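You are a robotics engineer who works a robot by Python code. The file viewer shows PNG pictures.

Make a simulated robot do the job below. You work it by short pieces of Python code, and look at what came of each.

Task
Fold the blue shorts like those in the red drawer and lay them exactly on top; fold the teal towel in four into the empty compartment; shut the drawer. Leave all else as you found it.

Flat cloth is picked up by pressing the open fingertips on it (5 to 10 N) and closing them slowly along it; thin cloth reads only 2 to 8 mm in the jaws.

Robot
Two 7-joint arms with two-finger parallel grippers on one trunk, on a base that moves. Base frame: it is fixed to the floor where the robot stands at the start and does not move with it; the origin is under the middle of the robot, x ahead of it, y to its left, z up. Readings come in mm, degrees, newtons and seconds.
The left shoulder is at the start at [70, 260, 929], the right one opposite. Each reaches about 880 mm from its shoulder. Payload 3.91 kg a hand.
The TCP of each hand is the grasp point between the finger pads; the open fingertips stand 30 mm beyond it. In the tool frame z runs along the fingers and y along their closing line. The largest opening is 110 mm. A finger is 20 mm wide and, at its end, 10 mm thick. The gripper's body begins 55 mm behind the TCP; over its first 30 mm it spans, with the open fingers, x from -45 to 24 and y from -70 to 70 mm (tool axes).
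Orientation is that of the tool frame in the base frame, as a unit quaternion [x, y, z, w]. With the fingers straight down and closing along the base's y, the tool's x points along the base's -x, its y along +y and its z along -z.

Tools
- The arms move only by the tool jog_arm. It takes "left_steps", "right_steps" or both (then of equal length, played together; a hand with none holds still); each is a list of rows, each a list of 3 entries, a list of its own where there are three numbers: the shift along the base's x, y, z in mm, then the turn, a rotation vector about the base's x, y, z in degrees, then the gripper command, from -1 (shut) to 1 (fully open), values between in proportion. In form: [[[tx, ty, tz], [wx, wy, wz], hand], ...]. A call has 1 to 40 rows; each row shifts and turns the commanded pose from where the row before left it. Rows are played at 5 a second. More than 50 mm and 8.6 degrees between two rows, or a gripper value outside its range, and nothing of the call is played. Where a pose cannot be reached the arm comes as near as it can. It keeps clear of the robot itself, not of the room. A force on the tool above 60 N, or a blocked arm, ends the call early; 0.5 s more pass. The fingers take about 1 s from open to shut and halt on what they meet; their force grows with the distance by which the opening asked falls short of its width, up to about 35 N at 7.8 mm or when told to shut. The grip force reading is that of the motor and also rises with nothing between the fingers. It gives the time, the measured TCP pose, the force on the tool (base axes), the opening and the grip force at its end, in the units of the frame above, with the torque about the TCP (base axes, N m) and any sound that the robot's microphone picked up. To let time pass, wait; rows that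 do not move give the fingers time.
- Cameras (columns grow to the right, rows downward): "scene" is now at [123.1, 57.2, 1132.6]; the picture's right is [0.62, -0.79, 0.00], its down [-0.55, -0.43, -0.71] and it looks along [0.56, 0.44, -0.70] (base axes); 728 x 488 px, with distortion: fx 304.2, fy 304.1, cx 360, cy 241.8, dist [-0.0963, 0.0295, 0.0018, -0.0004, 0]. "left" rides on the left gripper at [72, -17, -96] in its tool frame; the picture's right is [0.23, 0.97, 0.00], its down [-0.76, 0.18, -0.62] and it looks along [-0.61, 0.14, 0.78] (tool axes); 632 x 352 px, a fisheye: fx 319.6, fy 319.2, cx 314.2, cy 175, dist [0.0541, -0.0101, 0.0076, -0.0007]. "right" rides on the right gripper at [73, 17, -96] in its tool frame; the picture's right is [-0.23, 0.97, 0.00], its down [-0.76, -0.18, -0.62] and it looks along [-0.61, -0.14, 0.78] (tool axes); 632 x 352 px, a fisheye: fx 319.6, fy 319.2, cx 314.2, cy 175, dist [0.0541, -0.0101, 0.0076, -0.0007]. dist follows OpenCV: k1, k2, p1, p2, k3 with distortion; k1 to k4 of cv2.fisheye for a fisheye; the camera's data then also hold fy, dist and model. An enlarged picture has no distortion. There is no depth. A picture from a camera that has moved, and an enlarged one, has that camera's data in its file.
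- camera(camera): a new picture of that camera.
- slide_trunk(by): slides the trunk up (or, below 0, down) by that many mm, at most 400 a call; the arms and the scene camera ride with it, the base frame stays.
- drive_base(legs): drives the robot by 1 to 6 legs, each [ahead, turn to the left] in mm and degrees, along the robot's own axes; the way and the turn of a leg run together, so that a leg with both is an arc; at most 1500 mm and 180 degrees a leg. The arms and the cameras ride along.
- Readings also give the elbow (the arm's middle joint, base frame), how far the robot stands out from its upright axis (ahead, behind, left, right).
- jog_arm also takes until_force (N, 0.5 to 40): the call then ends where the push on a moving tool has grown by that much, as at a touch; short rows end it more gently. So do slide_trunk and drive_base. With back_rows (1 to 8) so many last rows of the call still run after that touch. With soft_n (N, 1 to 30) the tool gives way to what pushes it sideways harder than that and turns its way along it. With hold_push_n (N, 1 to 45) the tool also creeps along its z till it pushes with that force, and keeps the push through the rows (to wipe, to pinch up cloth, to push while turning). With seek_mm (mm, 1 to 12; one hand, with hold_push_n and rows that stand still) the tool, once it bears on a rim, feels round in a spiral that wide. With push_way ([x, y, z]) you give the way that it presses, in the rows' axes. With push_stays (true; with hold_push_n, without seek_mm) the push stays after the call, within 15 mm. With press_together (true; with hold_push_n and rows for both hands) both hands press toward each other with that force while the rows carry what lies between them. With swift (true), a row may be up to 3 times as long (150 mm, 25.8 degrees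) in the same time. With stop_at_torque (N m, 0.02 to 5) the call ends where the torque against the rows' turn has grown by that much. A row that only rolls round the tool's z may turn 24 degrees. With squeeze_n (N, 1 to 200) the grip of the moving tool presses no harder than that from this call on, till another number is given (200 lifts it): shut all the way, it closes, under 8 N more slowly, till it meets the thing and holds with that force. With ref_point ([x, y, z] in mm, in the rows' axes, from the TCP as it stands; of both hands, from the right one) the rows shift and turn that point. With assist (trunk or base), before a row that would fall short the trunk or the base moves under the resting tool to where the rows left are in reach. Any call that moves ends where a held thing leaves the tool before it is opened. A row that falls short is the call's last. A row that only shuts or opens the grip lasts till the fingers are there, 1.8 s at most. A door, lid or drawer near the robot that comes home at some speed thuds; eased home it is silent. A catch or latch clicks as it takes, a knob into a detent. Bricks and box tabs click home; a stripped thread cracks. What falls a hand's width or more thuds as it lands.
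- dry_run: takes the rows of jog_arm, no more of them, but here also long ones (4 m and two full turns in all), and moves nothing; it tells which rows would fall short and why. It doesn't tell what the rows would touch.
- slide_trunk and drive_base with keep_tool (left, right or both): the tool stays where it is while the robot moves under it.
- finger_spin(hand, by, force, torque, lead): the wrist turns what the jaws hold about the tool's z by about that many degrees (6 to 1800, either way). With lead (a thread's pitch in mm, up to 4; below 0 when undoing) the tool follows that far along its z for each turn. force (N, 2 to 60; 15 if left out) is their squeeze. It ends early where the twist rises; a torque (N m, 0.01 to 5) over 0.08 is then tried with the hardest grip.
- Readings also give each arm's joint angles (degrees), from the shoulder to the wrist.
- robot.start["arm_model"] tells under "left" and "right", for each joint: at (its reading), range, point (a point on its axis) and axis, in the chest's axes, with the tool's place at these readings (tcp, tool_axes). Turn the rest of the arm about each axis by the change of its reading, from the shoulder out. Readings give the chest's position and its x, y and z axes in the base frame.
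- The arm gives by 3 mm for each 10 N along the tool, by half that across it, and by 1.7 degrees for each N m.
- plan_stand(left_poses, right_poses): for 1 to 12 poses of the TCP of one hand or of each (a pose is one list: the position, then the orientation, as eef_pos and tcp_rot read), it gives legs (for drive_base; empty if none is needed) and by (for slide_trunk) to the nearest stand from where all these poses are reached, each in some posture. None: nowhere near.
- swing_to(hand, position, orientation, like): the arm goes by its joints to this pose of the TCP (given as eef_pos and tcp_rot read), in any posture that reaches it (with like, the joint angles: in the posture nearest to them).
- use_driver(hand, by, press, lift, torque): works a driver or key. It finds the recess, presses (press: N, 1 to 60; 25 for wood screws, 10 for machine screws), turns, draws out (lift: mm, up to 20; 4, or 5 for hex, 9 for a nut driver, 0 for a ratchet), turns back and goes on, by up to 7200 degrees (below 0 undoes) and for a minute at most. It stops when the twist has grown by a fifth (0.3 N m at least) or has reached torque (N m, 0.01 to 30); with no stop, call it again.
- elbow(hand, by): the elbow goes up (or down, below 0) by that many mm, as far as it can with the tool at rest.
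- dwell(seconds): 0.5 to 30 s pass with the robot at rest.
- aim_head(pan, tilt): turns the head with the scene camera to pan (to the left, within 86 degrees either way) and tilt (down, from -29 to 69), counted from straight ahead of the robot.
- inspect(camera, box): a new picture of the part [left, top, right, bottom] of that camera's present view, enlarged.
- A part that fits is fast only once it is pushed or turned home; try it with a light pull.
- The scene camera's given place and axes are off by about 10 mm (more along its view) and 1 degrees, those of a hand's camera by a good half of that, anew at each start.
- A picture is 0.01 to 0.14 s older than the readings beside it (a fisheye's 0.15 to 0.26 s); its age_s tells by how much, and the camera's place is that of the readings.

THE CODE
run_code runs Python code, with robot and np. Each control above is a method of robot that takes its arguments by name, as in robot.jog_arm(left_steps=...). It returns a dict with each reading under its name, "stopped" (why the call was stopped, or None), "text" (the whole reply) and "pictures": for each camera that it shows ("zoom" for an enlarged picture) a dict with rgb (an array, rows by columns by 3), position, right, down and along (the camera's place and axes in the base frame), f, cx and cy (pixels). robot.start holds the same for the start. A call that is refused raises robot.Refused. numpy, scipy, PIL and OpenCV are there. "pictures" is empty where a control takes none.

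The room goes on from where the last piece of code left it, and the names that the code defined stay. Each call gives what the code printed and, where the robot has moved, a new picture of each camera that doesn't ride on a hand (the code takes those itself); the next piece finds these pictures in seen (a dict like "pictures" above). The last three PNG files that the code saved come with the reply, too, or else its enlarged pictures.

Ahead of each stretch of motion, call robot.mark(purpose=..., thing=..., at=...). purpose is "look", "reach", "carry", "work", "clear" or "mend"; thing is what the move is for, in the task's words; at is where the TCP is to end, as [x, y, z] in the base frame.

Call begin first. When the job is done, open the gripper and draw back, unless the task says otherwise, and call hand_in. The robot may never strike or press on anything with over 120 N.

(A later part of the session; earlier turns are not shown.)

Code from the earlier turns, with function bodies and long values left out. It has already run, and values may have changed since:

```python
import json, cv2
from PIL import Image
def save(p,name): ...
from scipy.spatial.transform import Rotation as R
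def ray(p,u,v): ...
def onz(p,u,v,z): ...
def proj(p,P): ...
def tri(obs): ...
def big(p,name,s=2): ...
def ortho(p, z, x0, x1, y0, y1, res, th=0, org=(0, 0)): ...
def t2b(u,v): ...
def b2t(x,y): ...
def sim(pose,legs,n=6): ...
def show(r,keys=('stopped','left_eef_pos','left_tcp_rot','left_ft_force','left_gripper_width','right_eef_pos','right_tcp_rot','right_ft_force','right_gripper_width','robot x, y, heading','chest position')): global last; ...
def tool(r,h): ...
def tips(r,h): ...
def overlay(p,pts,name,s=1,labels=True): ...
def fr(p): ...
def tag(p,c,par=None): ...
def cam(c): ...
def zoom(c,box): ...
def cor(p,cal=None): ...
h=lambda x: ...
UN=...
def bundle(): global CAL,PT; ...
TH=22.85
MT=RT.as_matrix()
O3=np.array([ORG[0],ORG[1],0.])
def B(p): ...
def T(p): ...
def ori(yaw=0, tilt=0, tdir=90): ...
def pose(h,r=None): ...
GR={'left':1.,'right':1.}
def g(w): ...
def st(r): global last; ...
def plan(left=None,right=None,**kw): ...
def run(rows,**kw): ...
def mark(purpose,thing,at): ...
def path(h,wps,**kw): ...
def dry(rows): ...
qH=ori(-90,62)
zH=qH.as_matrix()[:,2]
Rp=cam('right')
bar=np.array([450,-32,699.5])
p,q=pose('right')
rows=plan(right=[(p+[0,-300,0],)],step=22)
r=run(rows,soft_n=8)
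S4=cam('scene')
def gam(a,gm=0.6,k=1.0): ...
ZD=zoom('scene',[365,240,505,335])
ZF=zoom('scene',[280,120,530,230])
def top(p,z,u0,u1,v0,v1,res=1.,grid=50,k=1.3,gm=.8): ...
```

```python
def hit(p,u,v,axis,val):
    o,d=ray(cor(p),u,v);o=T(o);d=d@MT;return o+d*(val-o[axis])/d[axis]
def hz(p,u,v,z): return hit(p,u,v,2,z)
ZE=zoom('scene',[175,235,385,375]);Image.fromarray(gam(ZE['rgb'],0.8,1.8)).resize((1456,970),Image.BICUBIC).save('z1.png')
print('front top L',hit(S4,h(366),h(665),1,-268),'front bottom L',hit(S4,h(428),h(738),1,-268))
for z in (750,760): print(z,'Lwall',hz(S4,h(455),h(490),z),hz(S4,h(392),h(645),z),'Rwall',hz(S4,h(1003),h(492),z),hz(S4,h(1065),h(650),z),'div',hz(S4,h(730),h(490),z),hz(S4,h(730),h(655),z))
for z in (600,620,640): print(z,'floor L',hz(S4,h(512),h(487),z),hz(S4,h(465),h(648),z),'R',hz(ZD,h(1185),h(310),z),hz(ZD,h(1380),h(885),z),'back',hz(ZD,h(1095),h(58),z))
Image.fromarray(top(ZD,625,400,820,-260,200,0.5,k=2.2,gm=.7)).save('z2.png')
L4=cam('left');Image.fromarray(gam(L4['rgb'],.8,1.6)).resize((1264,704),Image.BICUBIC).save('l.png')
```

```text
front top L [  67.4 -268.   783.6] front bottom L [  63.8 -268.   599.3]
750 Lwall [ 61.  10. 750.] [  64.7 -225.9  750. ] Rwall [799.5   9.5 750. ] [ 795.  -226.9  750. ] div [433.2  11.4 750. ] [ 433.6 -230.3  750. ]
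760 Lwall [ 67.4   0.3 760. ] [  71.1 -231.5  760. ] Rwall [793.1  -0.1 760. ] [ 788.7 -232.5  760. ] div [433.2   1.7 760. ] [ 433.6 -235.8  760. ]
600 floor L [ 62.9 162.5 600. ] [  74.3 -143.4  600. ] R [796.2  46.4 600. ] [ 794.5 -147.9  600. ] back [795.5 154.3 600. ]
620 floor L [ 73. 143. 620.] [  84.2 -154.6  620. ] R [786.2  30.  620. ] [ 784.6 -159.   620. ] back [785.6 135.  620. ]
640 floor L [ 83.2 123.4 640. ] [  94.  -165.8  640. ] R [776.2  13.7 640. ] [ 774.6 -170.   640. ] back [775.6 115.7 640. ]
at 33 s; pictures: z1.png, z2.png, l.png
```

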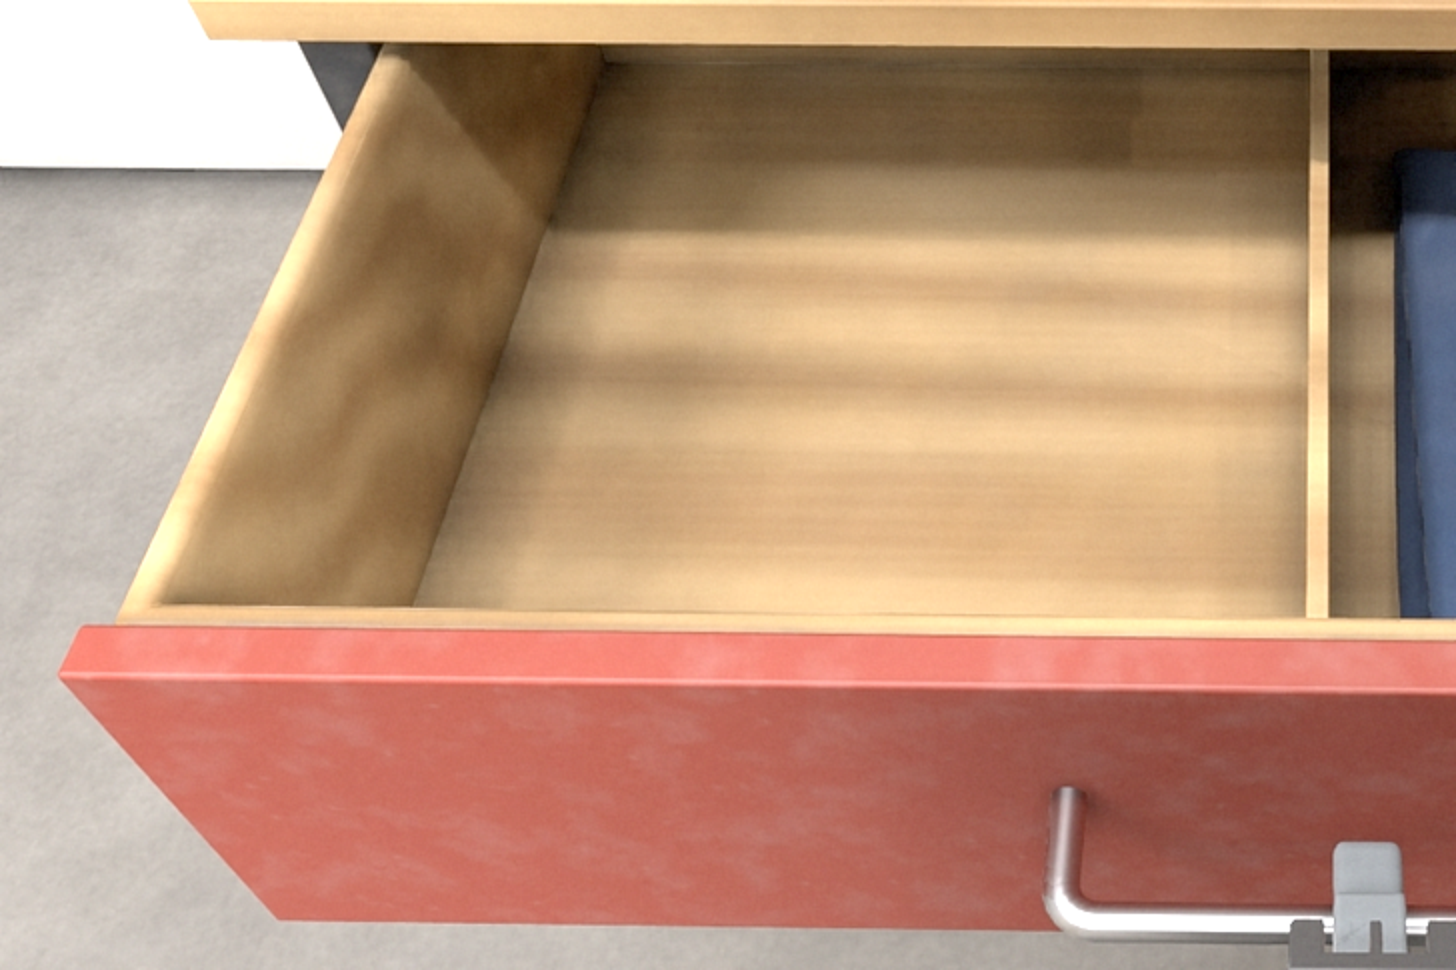

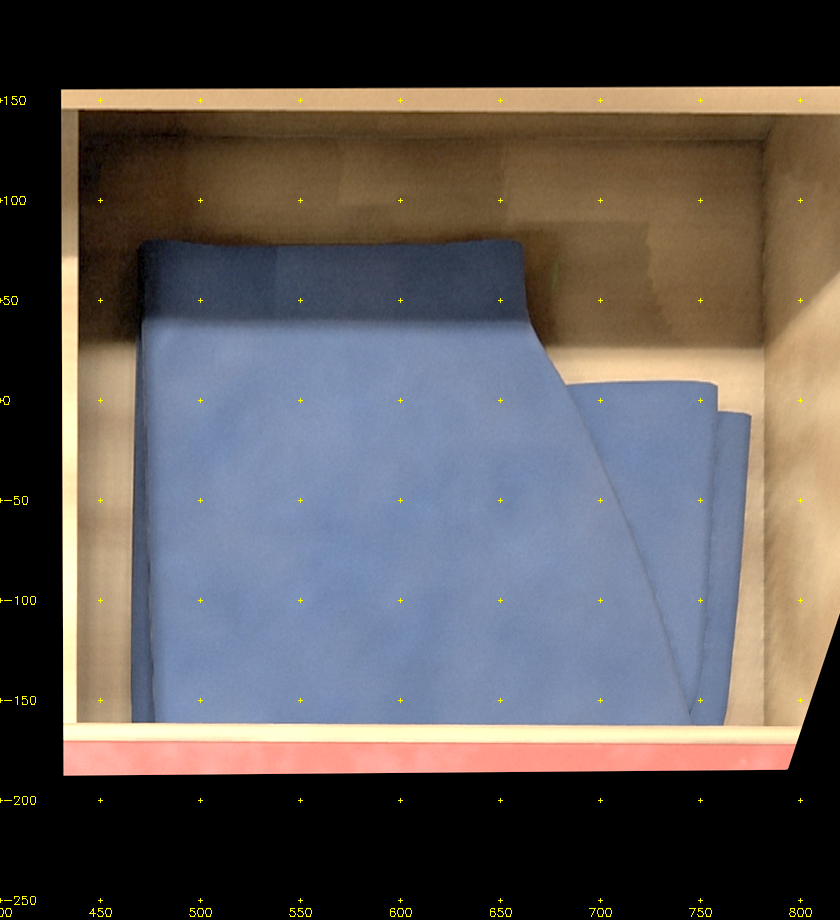

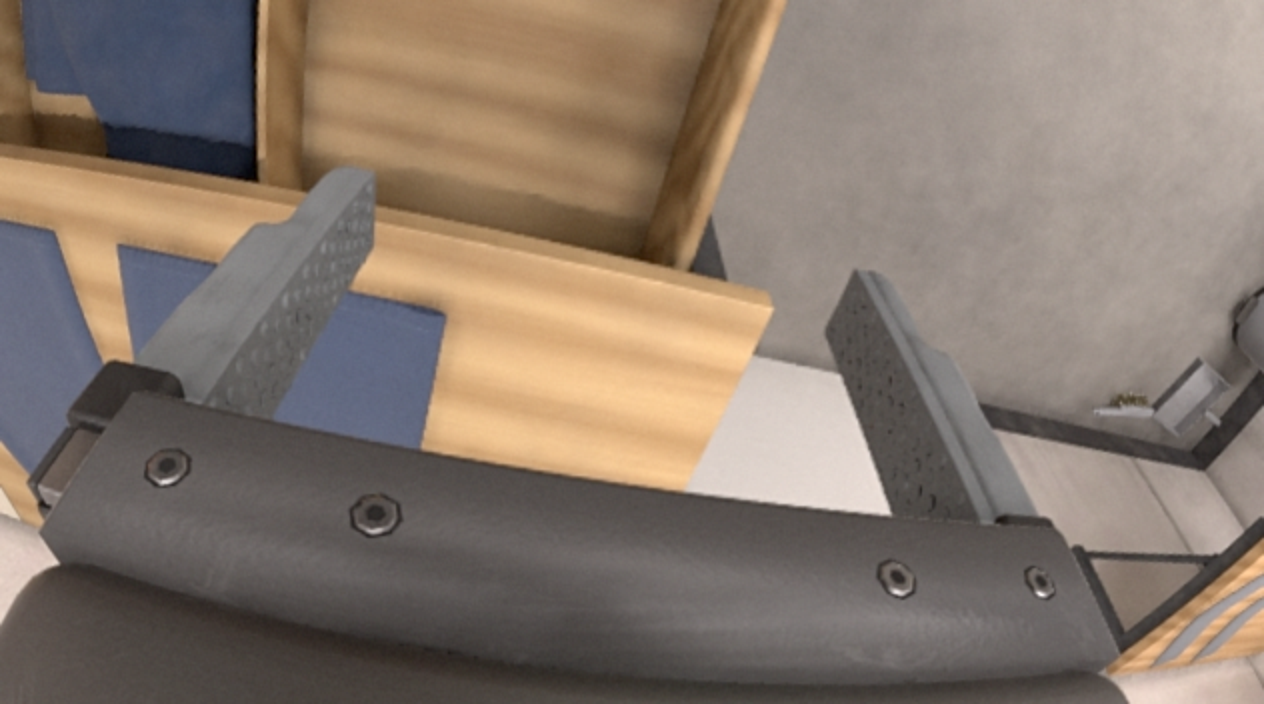

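```python
print(T(last['right_elbow']),T(last['left_elbow']))
rows=plan(left=[([440,-170,960],ori(-90,-5,0))])
d=dry(rows)
if d['every row is in reach']:
    mark('look','shorts in the red drawer',[440,-170,960])
    run(rows)
    L5=cam('left');Image.fromarray(gam(L5['rgb'],.8,1.6)).resize((1264,704),Image.BICUBIC).save('l.png')
    Image.fromarray(top(L5,625,400,820,-300,120,0.5,k=1.8,gm=.7)).save('z2.png')
```

```text
[ 714.6 -359.2  859. ] [  31.8 -375.3 1366. ]
13 rows: every row is in reach
at 33 s; pictures: scene
```

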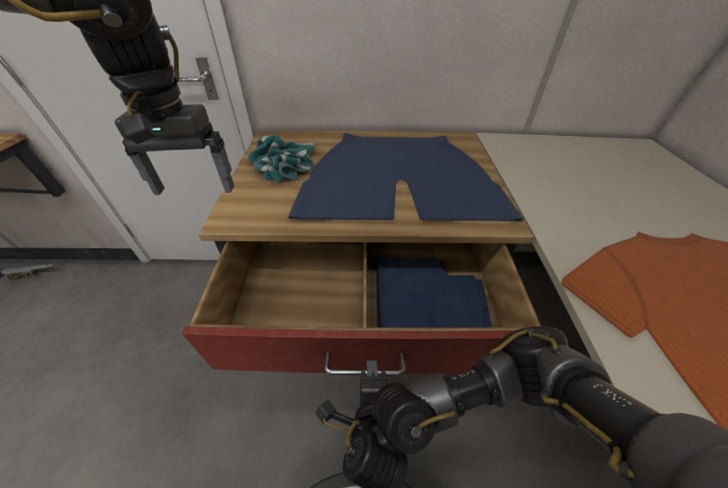

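```python
def ok(rows): return 'every row is in reach' in dry(rows)['text']
mark('look','shorts in the red drawer',[440,-170,960])
run(rows)
L5=cam('left');Image.fromarray(gam(L5['rgb'],.8,1.6)).resize((1264,704),Image.BICUBIC).save('l.png')
Image.fromarray(top(L5,625,400,820,-300,120,0.5,k=1.8,gm=.7)).save('z2.png')
```

```text
t 36.4 stopped None base [ 431.7 -701.8] 91.7 chest z 1129.0
  left [ 441.  -171.6  960.7] z [-0.08, 0.0, -1.0] y [-0.0, 1.0, 0.0] F [-0.2  0.3 -0.2] w 110.0 gf 0.1 J [122, -13, -124, 79, -59, 38, 90]
  right [ 451.2 -318.2  706.6] z [0.0, 0.87, -0.5] y [-0.0, 0.5, 0.87] F [ -3.3   4.8 -18.3] w 11.6 gf 35.2 J [52, 8, -115, 114, -26, -114, -130]
   ["left joints allow a turn about the tool's z of: [90.0, -90.0]"]
at 36 s; pictures: scene, l.png, z2.png
```

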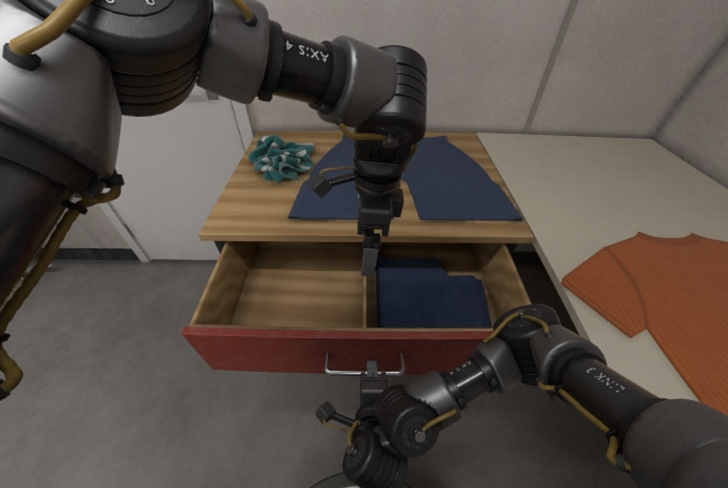

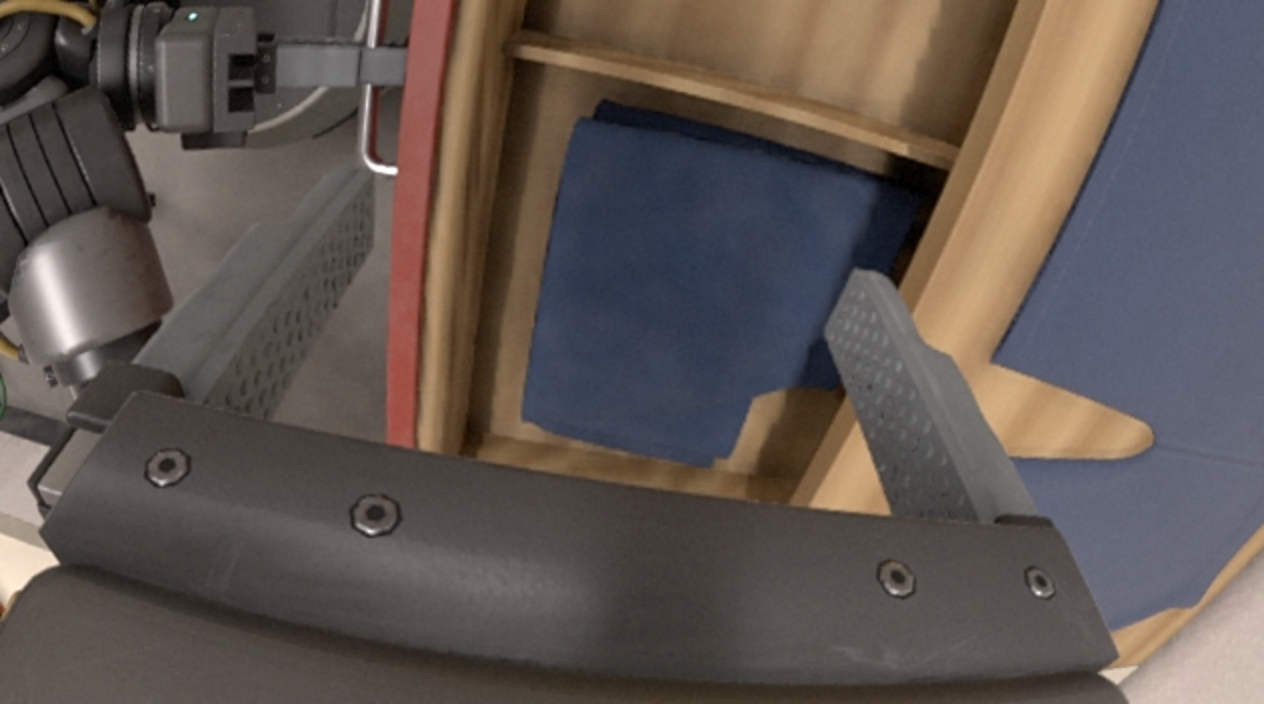

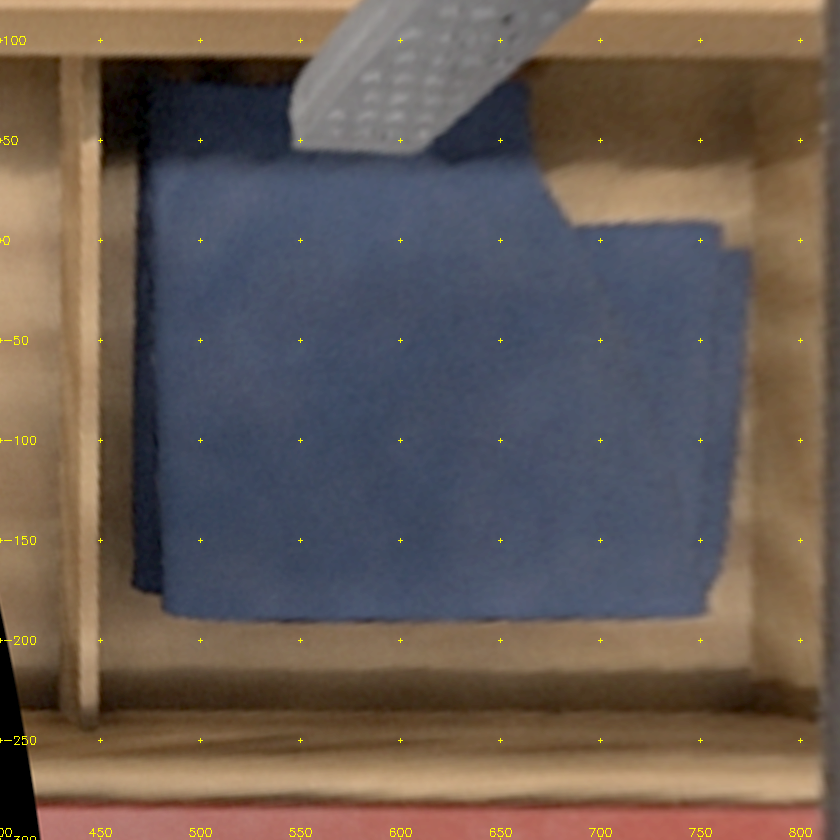

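```python
ZG=zoom('left',[250,30,480,250]);Image.fromarray(gam(ZG['rgb'],0.8,2.4)).resize((1264,1264),Image.BICUBIC).save('z1.png')
ZH=zoom('left',[275,35,375,100]);Image.fromarray(gam(ZH['rgb'],0.7,3)).resize((1264,1264),Image.BICUBIC).save('z2.png')
ZI=zoom('left',[380,50,480,130]);Image.fromarray(gam(ZI['rgb'],0.7,3.5)).resize((1264,1264),Image.BICUBIC).save('z3.png')
```

```text
at 36 s; pictures: z1.png, z2.png, z3.png
```

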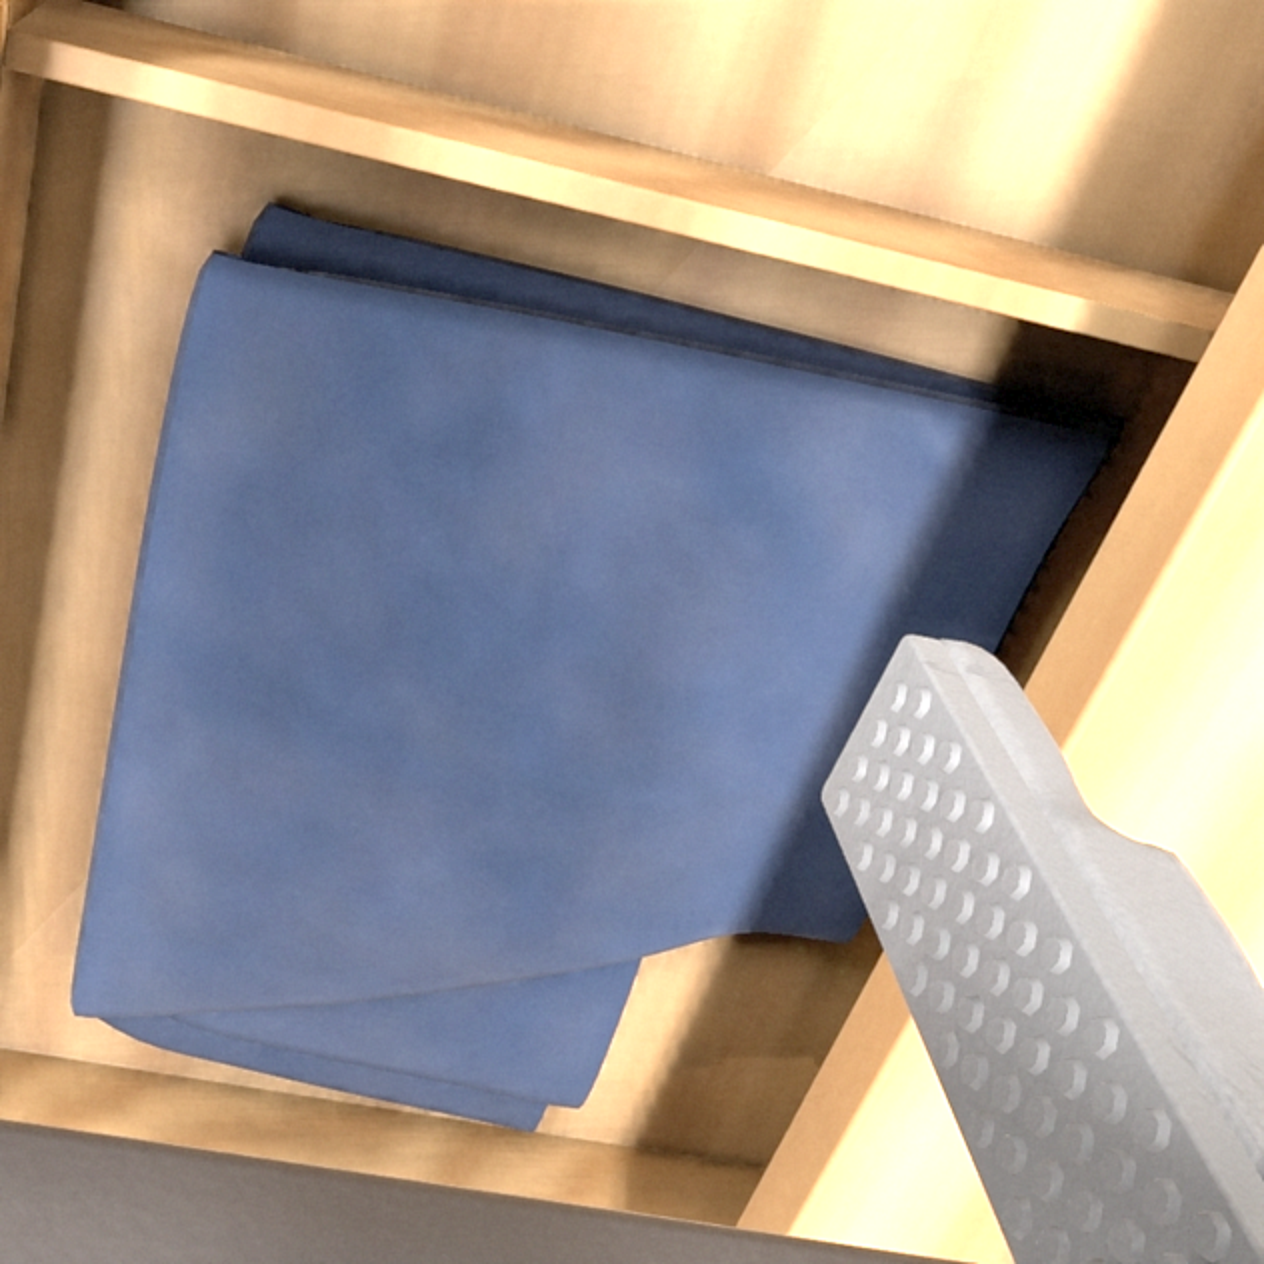

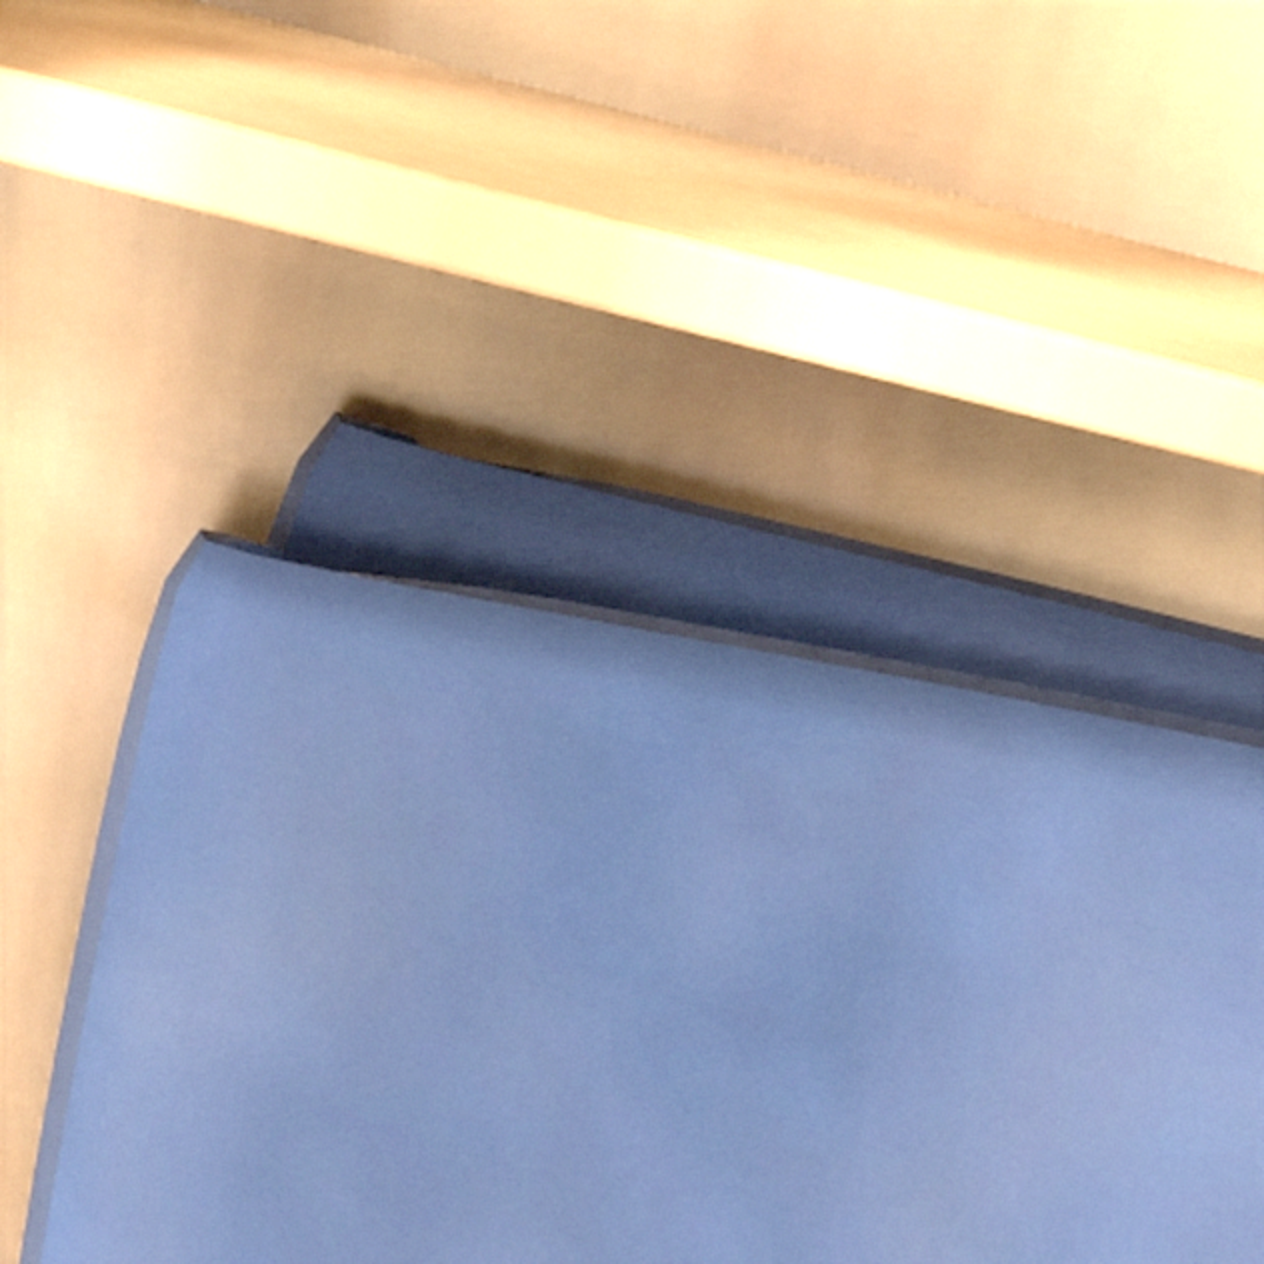

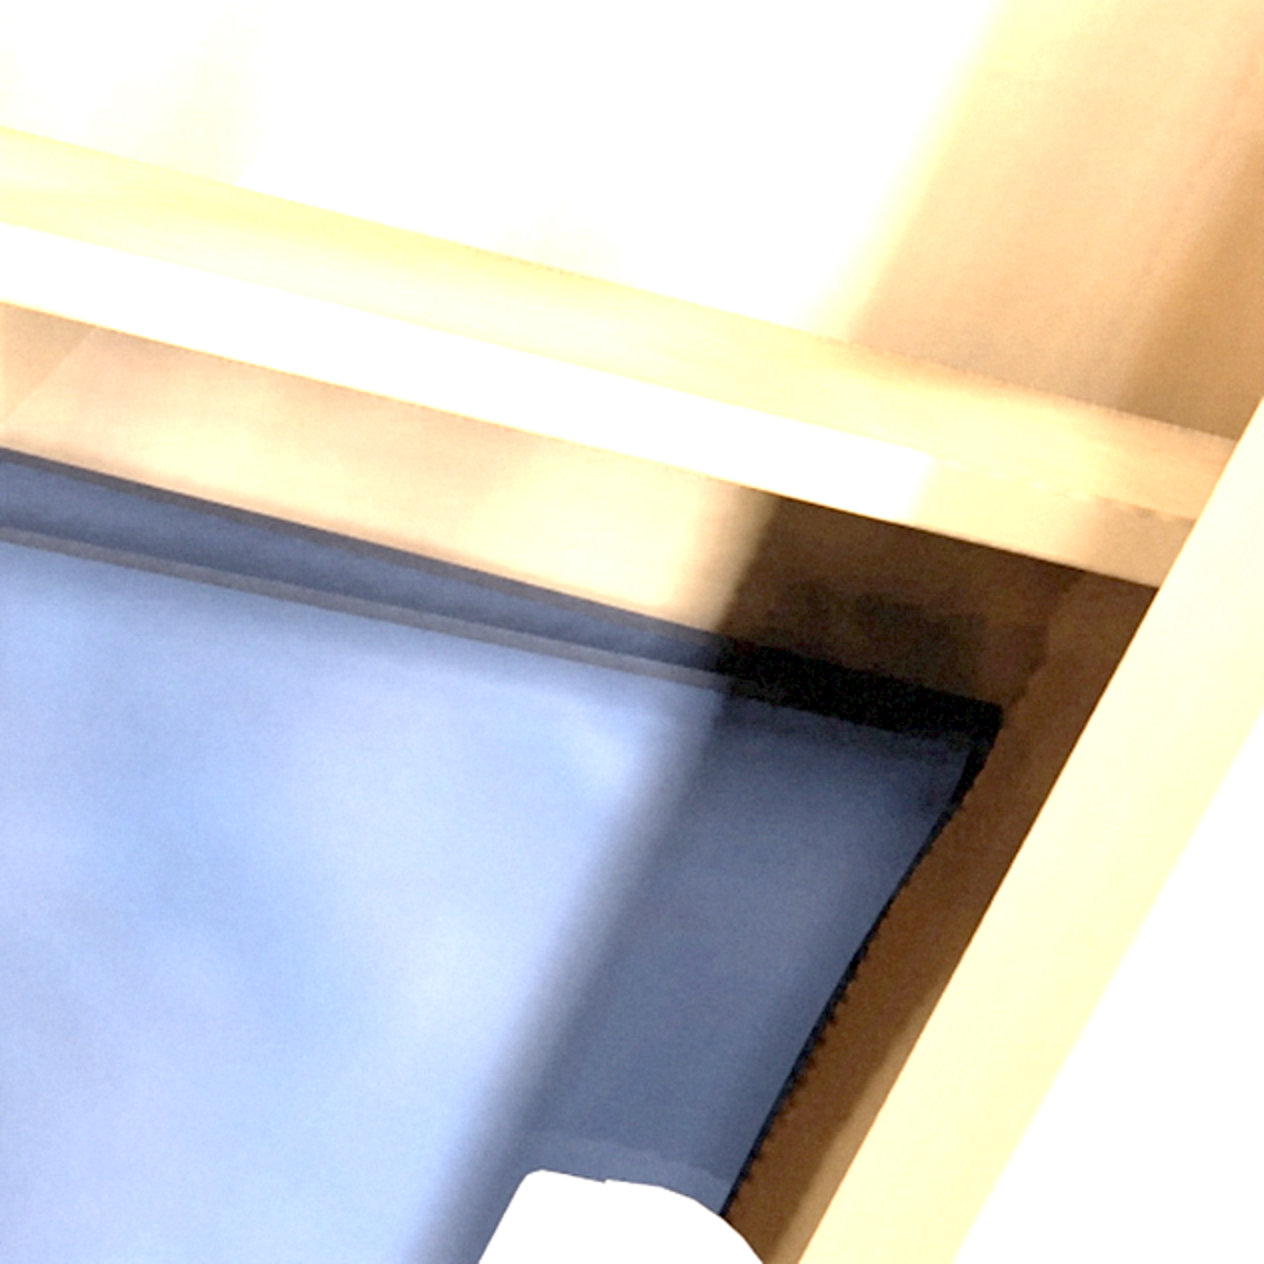

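```python
UN['waistR']=([(ZD,h(742),h(177)),(ZG,h(846),h(941))],None)
UN['hemTop']=([(ZD,h(1116),h(359)),(ZG,h(581),h(1106))],None)
UN['hemLow']=([(ZD,h(1188),h(401)),(ZG,h(535),h(1130))],None)
UN['waistL']=([(ZD,h(131),h(174)),(ZI,h(985),h(738))],None)
UN['crotch']=([(ZF,h(690),h(524)),(L5,h(1154),h(437))],None)
UN['hemRi'][0].append((L5,h(991),h(362)))
bundle()
for n,p in PT.items(): print(n,T(p))
zs=T(PT['waistR'])[2]
for z in (zs,): 
    print('near-left',hz(ZG,h(216),h(252),z),'near-right',hz(ZG,h(73),h(1015),z),'lower near-left',hz(ZG,h(274),h(203),z-15))
for z in (605,615,625):
    print(z,'div foot',hz(ZG,h(600),h(137),z),'front wall foot',hz(ZG,h(38),h(150),z),'right foot',hz(ZG,h(640),h(1146),z),hz(ZD,h(1380),h(885),z))
print('div top',hit(ZG,h(600),h(237),0,438))
Image.fromarray(top(ZG,zs,400,820,-300,120,0.5,k=2.2,gm=.8)).save('z2.png')
```

```text
scene [0.6 0.7]    scene [ 1.  -0.6]    scene [-0.4  0.3]    scene [-0.8  0.4]    scene [ 0.3 -1. ]    left [ 0.3 -0.5]    left [0.2 1. ]    left [ 0.1 -0.5]    left [-0.1  0.1]    right [0.1 0. ]    right [-0.1  1.3]    right [-0.1 -0.6]    right [0.1 0.2]
 corner [513.  116.8 796.5]    scene [-0.1  2.1]    left [ 0.7 -0. ]    scene [0.1 1.7]    right [ 0.4 -0.3]    scene [-7.  -7.6]
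 footL [548.  153.5   0. ]    scene [-0.   0.7]    left [ 0.4 -0.2]    right [-0.2  0.9]
 footR [1260.3  452.2    0.1]    scene [ 1.3 -0.1]    right [ 0.2 -0.6]    left [0.4 0.4]
 hemLo [700.6 258.1 805. ]    scene [0.2 0.5]    left [-0.2  0.2]    right [0.4 0.1]
 hemLi [960.1 368.5 800.6]    scene [-0.3  0.3]    left [-0.1  0. ]    right [-0.3  0.2]    left [0.1 0.1]
 hemRi [1021.4  392.9  801.7]    scene [-2.4 -0.1]    left [0.  0.8]    right [ 0.7 -0.7]    left [-33.2  55.1]
 postL [836.7 260.6 703.5]    scene [ 0.3 -0.3]    right [ 0.2 -0.3]
 postR [982.6 324.1 700.4]    scene [-0.3 -0.6]    right [ 0.9 -0.8]    left [-1.4  0.4]    right [-0.8 -0.3]
 bendL [852.  231.1 696.8]    scene [ 0.2 -1.1]    right [-0.2 -1. ]    left [0.1 0.1]
 bendR [993.8 290.1 698. ]    scene [-0.1 -0.8]    right [-1.2  1.3]    left [ 0.5 -1.6]    right [-0.1 -0.9]
 backR [1089.6  998.6  796.1]    scene [-0.2  2.1]    scene [-0.8 -1.8]
 frontR [1314.   456.5  790.1]    scene [-0.2  1.5]    right [-0.2  2.3]
 waistR [1091.3  440.1  632.9]    scene [ 0.1 -0.2]    left [-0.1 -0.1]
 hemTop [1208.6  420.2  625.5]    scene [ 0.3 -0.6]    left [-0.2 -0.4]
 hemLow [1230.7  416.3  621.9]    scene [ 0.4 -0.8]    left [-0.3 -0.6]
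 waistL [917.4 372.3 628.1]    scene [ 1.1 -0.8]    left [-0.2 -0.7]
 crotch [915.8 565.4 792.2]    scene [0.2 1.1]    left [0.8 0.4]
{'scene': [7.0, -2.57, 7.52, -0.14, 0.4, 0.97], 'left': [2.53, 1.88, 3.73, 0.21, 0.06, 0.2], 'right': [-0.12, 1.89, 10.45, -0.23, -0.05, -0.11]} 67.16278281208736
corner [  1.   -0.1 796.5]
footL [47.5 20.1  0. ]
footR [819.9  18.8   0.1]
hemLo [228.8  57.3 805. ]
hemLi [510.7  58.2 800.6]
hemRi [576.8  56.9 801.7]
postL [355.1   6.7 703.5]
postR [514.3   8.6 700.4]
bendL [357.8 -26.4 696.8]
bendR [511.4 -27.2 698. ]
backR [874.8 588.6 796.1]
frontR [871.1   1.9 790.1]
waistR [659.5  73.2 632.9]
hemTop [759.8   9.4 625.5]
hemLow [778.7  -2.9 621.9]
waistL [473.   78.3 628.1]
crotch [546.4 256.9 792.2]
near-left [ 480.2 -184.2  632.9] near-right [ 748.8 -186.1  632.9] lower near-left [ 467.8 -171.3  617.9]
605 div foot [434.3 -87.8 605. ] front wall foot [ 471.2 -236.1  605. ] right foot [794.7  49.7 605. ] [ 793.2 -149.2  605. ]
615 div foot [433.1 -89.9 615. ] front wall foot [ 469.2 -235.   615. ] right foot [785.6  44.6 615. ] [ 788.2 -154.8  615. ]
625 div foot [431.9 -92.  625. ] front wall foot [ 467.2 -233.8  625. ] right foot [776.4  39.4 625. ] [ 783.2 -160.3  625. ]
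div top [ 438.  -107.5  725.5]
at 36 s; pictures: z2.png
```

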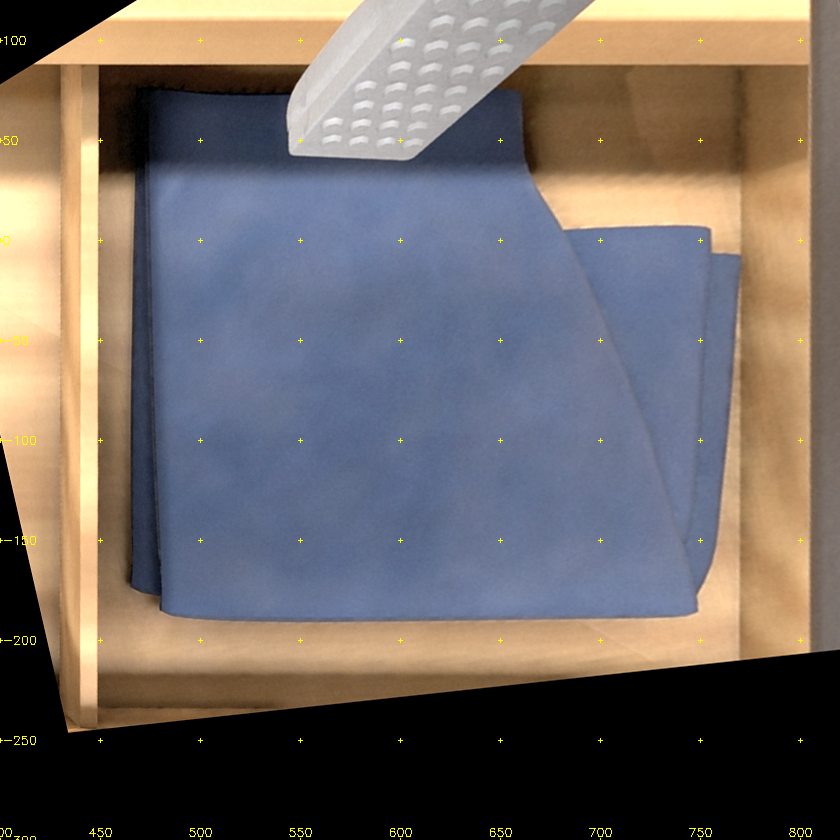

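```python
o=UN['hemRi'][0].pop();UN['hemLi'][0].append(o);bundle()
SAMPLE={'out':277.,'nl':(480,-186),'nr':(749,-188),'wl':(473,76),'wr':(660,73),'hr':(758,8),'z':632}
AM=robot.start['arm_model']
def rodr(a,t):
    K=np.array([[0,-a[2],a[1]],[a[2],0,-a[0]],[-a[1],a[0],0]]);return np.eye(3)+np.sin(t)*K+(1-np.cos(t))*K@K
def fk(hd,q):
    m=AM[hd];Rm=np.eye(3);t=np.zeros(3);pts=[];axs=[]
    for i in range(7):
        a=np.array(m['axis'][i]);a=a/np.linalg.norm(a);p=np.array(m['point'][i])
        pts.append(Rm@p+t);axs.append(Rm@a)
        Ri=rodr(a,np.radians(q[i]-m['at'][i]));t=Rm@(p-Ri@p)+t;Rm=Rm@Ri
    return Rm@np.array(m['tcp'])+t,Rm@np.array(m['tool_axes']).T,np.array(pts),np.array(axs)
def chest(r=None):
    r=r or last;u,v=b2t(*r['chest position'][:2]);return (u,v,r['robot x, y, heading'][2]-TH,r['chest position'][2])
def cfr(c): return np.array([c[0],c[1],c[3]]),rodr([0,0,1],np.radians(c[2]))
def ik(hd,c,p,q,q0,it=60,marg=3):
    o,M=cfr(c);pd=M.T@(np.array(p,float)-o);Rd=M.T@q.as_matrix();lim=np.array(AM[hd]['range']);x=np.array(q0,float)
    lo,hi=lim[:,0]+marg,lim[:,1]-marg;mid=lim.mean(1);hw=(lim[:,1]-lim[:,0])/2
    for k in range(it):
        P,Rm,pts,axs=fk(hd,x);e=np.concatenate([pd-P,200*R.from_matrix(Rd@Rm.T).as_rotvec()])
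        if np.linalg.norm(e)<.5 and k>2: break
        J=np.vstack([np.cross(axs,P-pts).T,200*axs.T])
        w=np.ones(7)
        for _ in range(3):
            Jw=J*w;dq=w*(Jw.T@np.linalg.solve(Jw@Jw.T+25*np.eye(6),e*min(1,80/(np.linalg.norm(e)+1e-9))))
            bad=((x<=lo+.01)&(dq<0))|((x>=hi-.01)&(dq>0))
            if not bad.any():break
            w[bad]=0
        x=np.clip(x+np.degrees(dq),lo,hi)
    return x,np.linalg.norm(e),(M@np.vstack([pts,P]).T).T+o
for hd in('left','right'):
    o,M=cfr(chest());P,Rm,pts,_=fk(hd,last[hd+'_joint angles']);print(o+M@P,pose(hd)[0],o+M@pts[3],T(last[hd+'_elbow']))
    print(max(np.linalg.norm(fk(hd,[0,0,0,e,0,0,0])[2][5]-fk(hd,[0,0,0,e,0,0,0])[2][1]) for e in range(2,60,2)))
p,q=pose('right');print(p,T(last['right_elbow']))
print(top.__name__, hit(L5,h(330),h(120),2,200),hit(S4,360,471,2,200),hit(S4,360,471,2,300))
```

```text
scene [0.7 0.6]    scene [ 1.  -0.6]    scene [-0.6  0.2]    scene [-0.7  0.4]    scene [ 0.3 -1. ]    left [ 0.4 -0.3]    left [0.2 1.1]    left [-0.1 -0.3]    left [-0.3  0.3]    right [ 0.  -0.1]    right [-0.1  1.1]    right [ 0.  -0.6]    right [0.3 0.1]
 corner [513.3 116.4 796.1]    scene [-0.3  2.4]    left [0.4 0.1]    scene [-0.1  1.7]    right [ 0.1 -0.2]    scene [-6.1 -7.9]
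 footL [549.6 152.3   0. ]    scene [0.1 1. ]    left [0.1 0.4]    right [-0.   0.3]
 footR [1261.9  450.9    0. ]    scene [ 1.4 -0.5]    right [ 0.4 -0.3]    left [ 0.5 -0.1]
 hemLo [700.7 258.4 804. ]    scene [0.2 0.7]    left [-0.4  0.3]    right [ 0.5 -0. ]
 hemLi [960.9 369.2 799.6]    scene [0.  0.3]    left [-0.1 -0.1]    right [-0.4  0.3]    left [ 0.1 -0.1]    left [ 0.4 -0.3]
 hemRi [1023.7  395.7  799.1]    scene [-0.4  0.2]    left [-0.2  0.6]    right [-0.3 -0.7]
 postL [837.3 260.4 703.1]    scene [ 0.3 -0.4]    right [ 0.2 -0.3]
 postR [983.1 324.  700.1]    scene [-0.5 -0.9]    right [ 1.1 -0.7]    left [-1.1  0.4]    right [-1.   0.3]
 bendL [852.6 230.9 696.3]    scene [ 0.2 -1.1]    right [-0.1 -1.1]    left [0.1 0.2]
 bendR [994.4 290.  697.7]    scene [-0.2 -1.1]    right [-1.1  1.5]    left [ 0.7 -1.5]    right [-0.2 -0.4]
 backR [1091.1  998.7  795.1]    scene [-0.2  2.4]    scene [-0.8 -2.1]
 frontR [1315.3  456.3  789.8]    scene [-0.2  1.5]    right [-0.2  2.2]
 waistR [1092.2  443.8  627.8]    scene [-0.  0.]    left [0. 0.]
 hemTop [1210.2  423.1  621.1]    scene [ 0.2 -0.4]    left [-0.1 -0.3]
 hemLow [1232.5  419.1  617.5]    scene [ 0.3 -0.6]    left [-0.2 -0.5]
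 waistL [916.4 376.  622.1]    scene [ 0.5 -0.4]    left [-0.1 -0.4]
 crotch [914.7 572.5 787.3]    scene [0.1 0.6]    left [0.5 0.2]
{'scene': [6.83, -2.94, 6.69, -0.21, 0.45, 1.0], 'left': [2.63, 2.08, 3.37, 0.32, 0.07, 0.15], 'right': [0.03, 2.16, 10.35, -0.16, -0.13, -0.09]} 17.43519852387783
[ 441.7 -171.7  961.8] [ 441.  -171.6  960.7] [ 270.2 -316.2 1304.2] [ 269.6 -318.2 1304. ]
690.8705243762781
[ 451.1 -317.7  707.9] [ 451.2 -318.2  706.6] [ 704.6 -333.4  883.3] [ 704.1 -335.2  883. ]
690.9276967250315
[ 451.2 -318.2  706.6] [ 704.1 -335.2  883. ]
top [ 642.9 -535.1  200. ] [ 423.5 -422.9  200. ] [ 424.3 -434.2  300. ]
at 36 s; pictures: none, as the robot has not moved
```

```python
rows=plan(right=[([451,-230,706],qH),([451,-75,706],)],step=25,smooth=False)
rows['right_steps']+=[[(MT@[0,d,0]).tolist(),[0,0,0],-1] for d in(10,8,6,4,3,2)]
if ok(rows):
    mark('work','red drawer',[451,-42,706])
    run(rows,soft_n=8)
```

```text
16 rows: every row is in reach
t 40.1 stopped None base [ 431.7 -701.8] 91.7 chest z 1129.0
  left [ 441.  -175.   963.2] z [-0.08, 0.0, -1.0] y [-0.0, 1.0, 0.0] F [-0.2  0.1 -0.4] w 110.0 gf 0.0 J [122, -13, -124, 80, -59, 38, 90]
  right [452.  -51.4 705.6] z [0.01, 0.89, -0.46] y [0.0, 0.46, 0.89] F [ -1.4 -13.1   1.4] w 11.6 gf 35.2 J [73, 2, -124, 76, -24, -68, -123]
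   ["right joints allow a turn about the tool's z of: [290.0, -50.0]"]
at 40 s; pictures: scene
```

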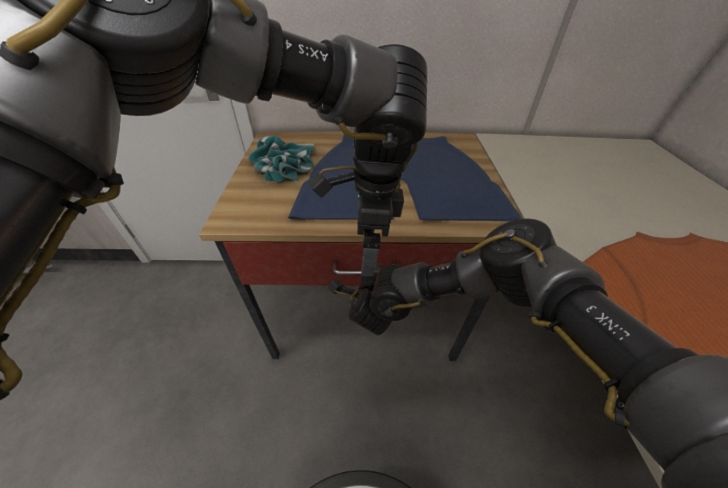

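```python
p,q=pose('right');z=q.as_matrix()[:,2]
r=run({'right_steps':[[(MT@[0,d,0]).tolist(),[0,0,0],-1] for d in(5,4,2)]+[[[0,0,0],[0,0,0],g(44)]]})
p,q=pose('right')
for yaw in (0,-180):
    rows=plan(right=[(p-70*z,q,g(44)),([600,-200,850],ori(-90+(yaw+90)*.4,35)),([680,-200,960],ori(yaw,0))]);print(yaw);dry(rows)
robot.aim_head(pan=0,tilt=69);S5=cam('scene');Image.fromarray(gam(S5['rgb'],.8,1.5)).resize((1456,976),Image.BICUBIC).save('s.png')
```

```text
t 41.4 stopped None base [ 431.7 -701.7] 91.7 chest z 1129.0
  left [ 441.1 -174.1  962.8] z [-0.08, 0.0, -1.0] y [-0.0, 1.0, 0.0] F [-0.3  0.  -0.5] w 110.0 gf 0.1 J [122, -13, -124, 80, -59, 38, 90]
  right [454.2 -34.6 704. ] z [0.02, 0.89, -0.45] y [0.01, 0.45, 0.89] F [ 0.2 -1.7 -1.7] w 43.6 gf 0.1 J [73, 1, -125, 72, -23, -66, -123]
   ["right joints allow a turn about the tool's z of: [280.0, -50.0]", 'heard: thud']
0
16 rows: right hand would fall short: row 5, 6, 7, 8, 9, 10, 11, 12, 13, 14, 15, 16 (row 5: joint 5, 7 at its end (1 is at the shoulder); short by 6.0 mm and 1.0 degrees; another posture of the arm reaches the last pose; with assist the robot looks for a place from which the rows are in reach)
-180
16 rows: right hand would fall short: row 6, 7, 8, 9, 10, 11, 12, 13, 14, 15, 16 (row 6: joint 7 at its end (1 is at the shoulder); short by 6.0 mm and 1.0 degrees; another posture of the arm reaches the last pose; with assist the robot looks for a place from which the rows are in reach)
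at 43 s; pictures: scene, s.png
```

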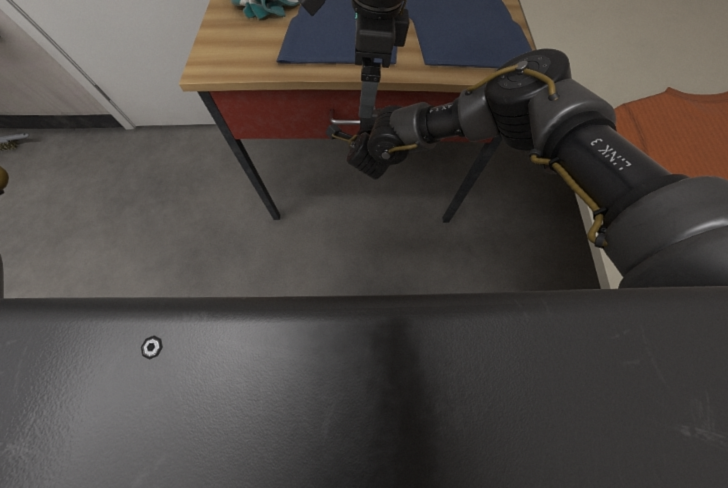

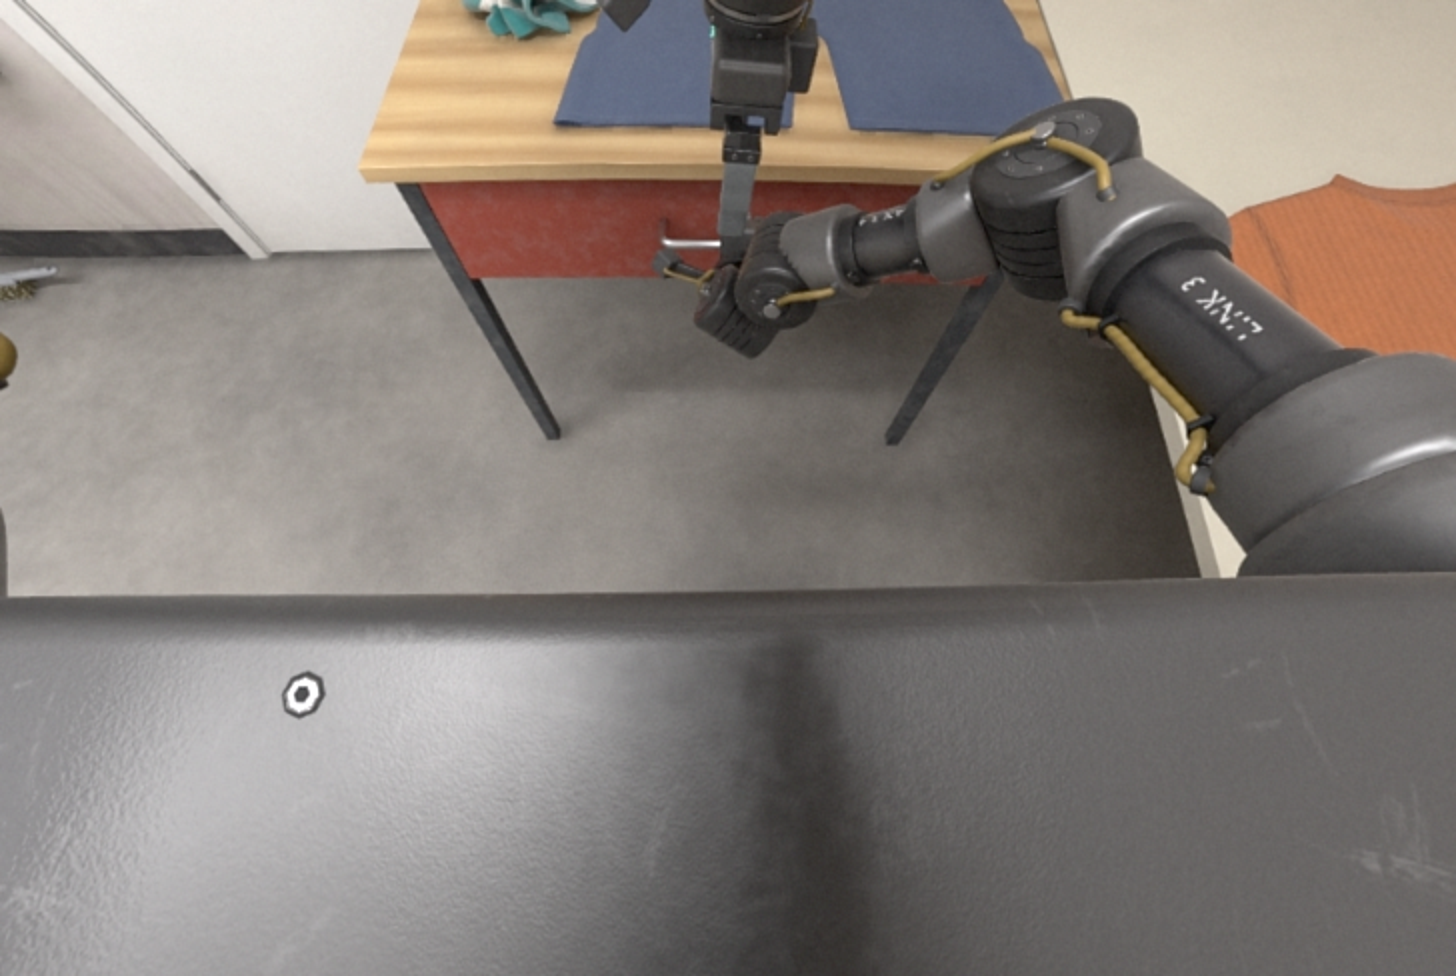

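```python
L6=cam('left');Image.fromarray(gam(L6['rgb'],.8,1.6)).resize((1264,704),Image.BICUBIC).save('l.png')
c=chest();cir=lambda r,z:[B([c[0]+r*np.cos(a),c[1]+r*np.sin(a),z]) for a in np.radians(np.arange(0,181,15))]
q=dict(cor(L6));q['rgb']=gam(L6['rgb'],.7,1.6)
overlay(q,cir(280,250)+cir(120,250),'l.png',2)
print(T(S5['position']),c)
```

```text
[ 427.  -590.  1299.5] (np.float64(430.07744039887575), np.float64(-701.6715722187635), 91.65, 1129.0)
at 43 s; pictures: l.png
```

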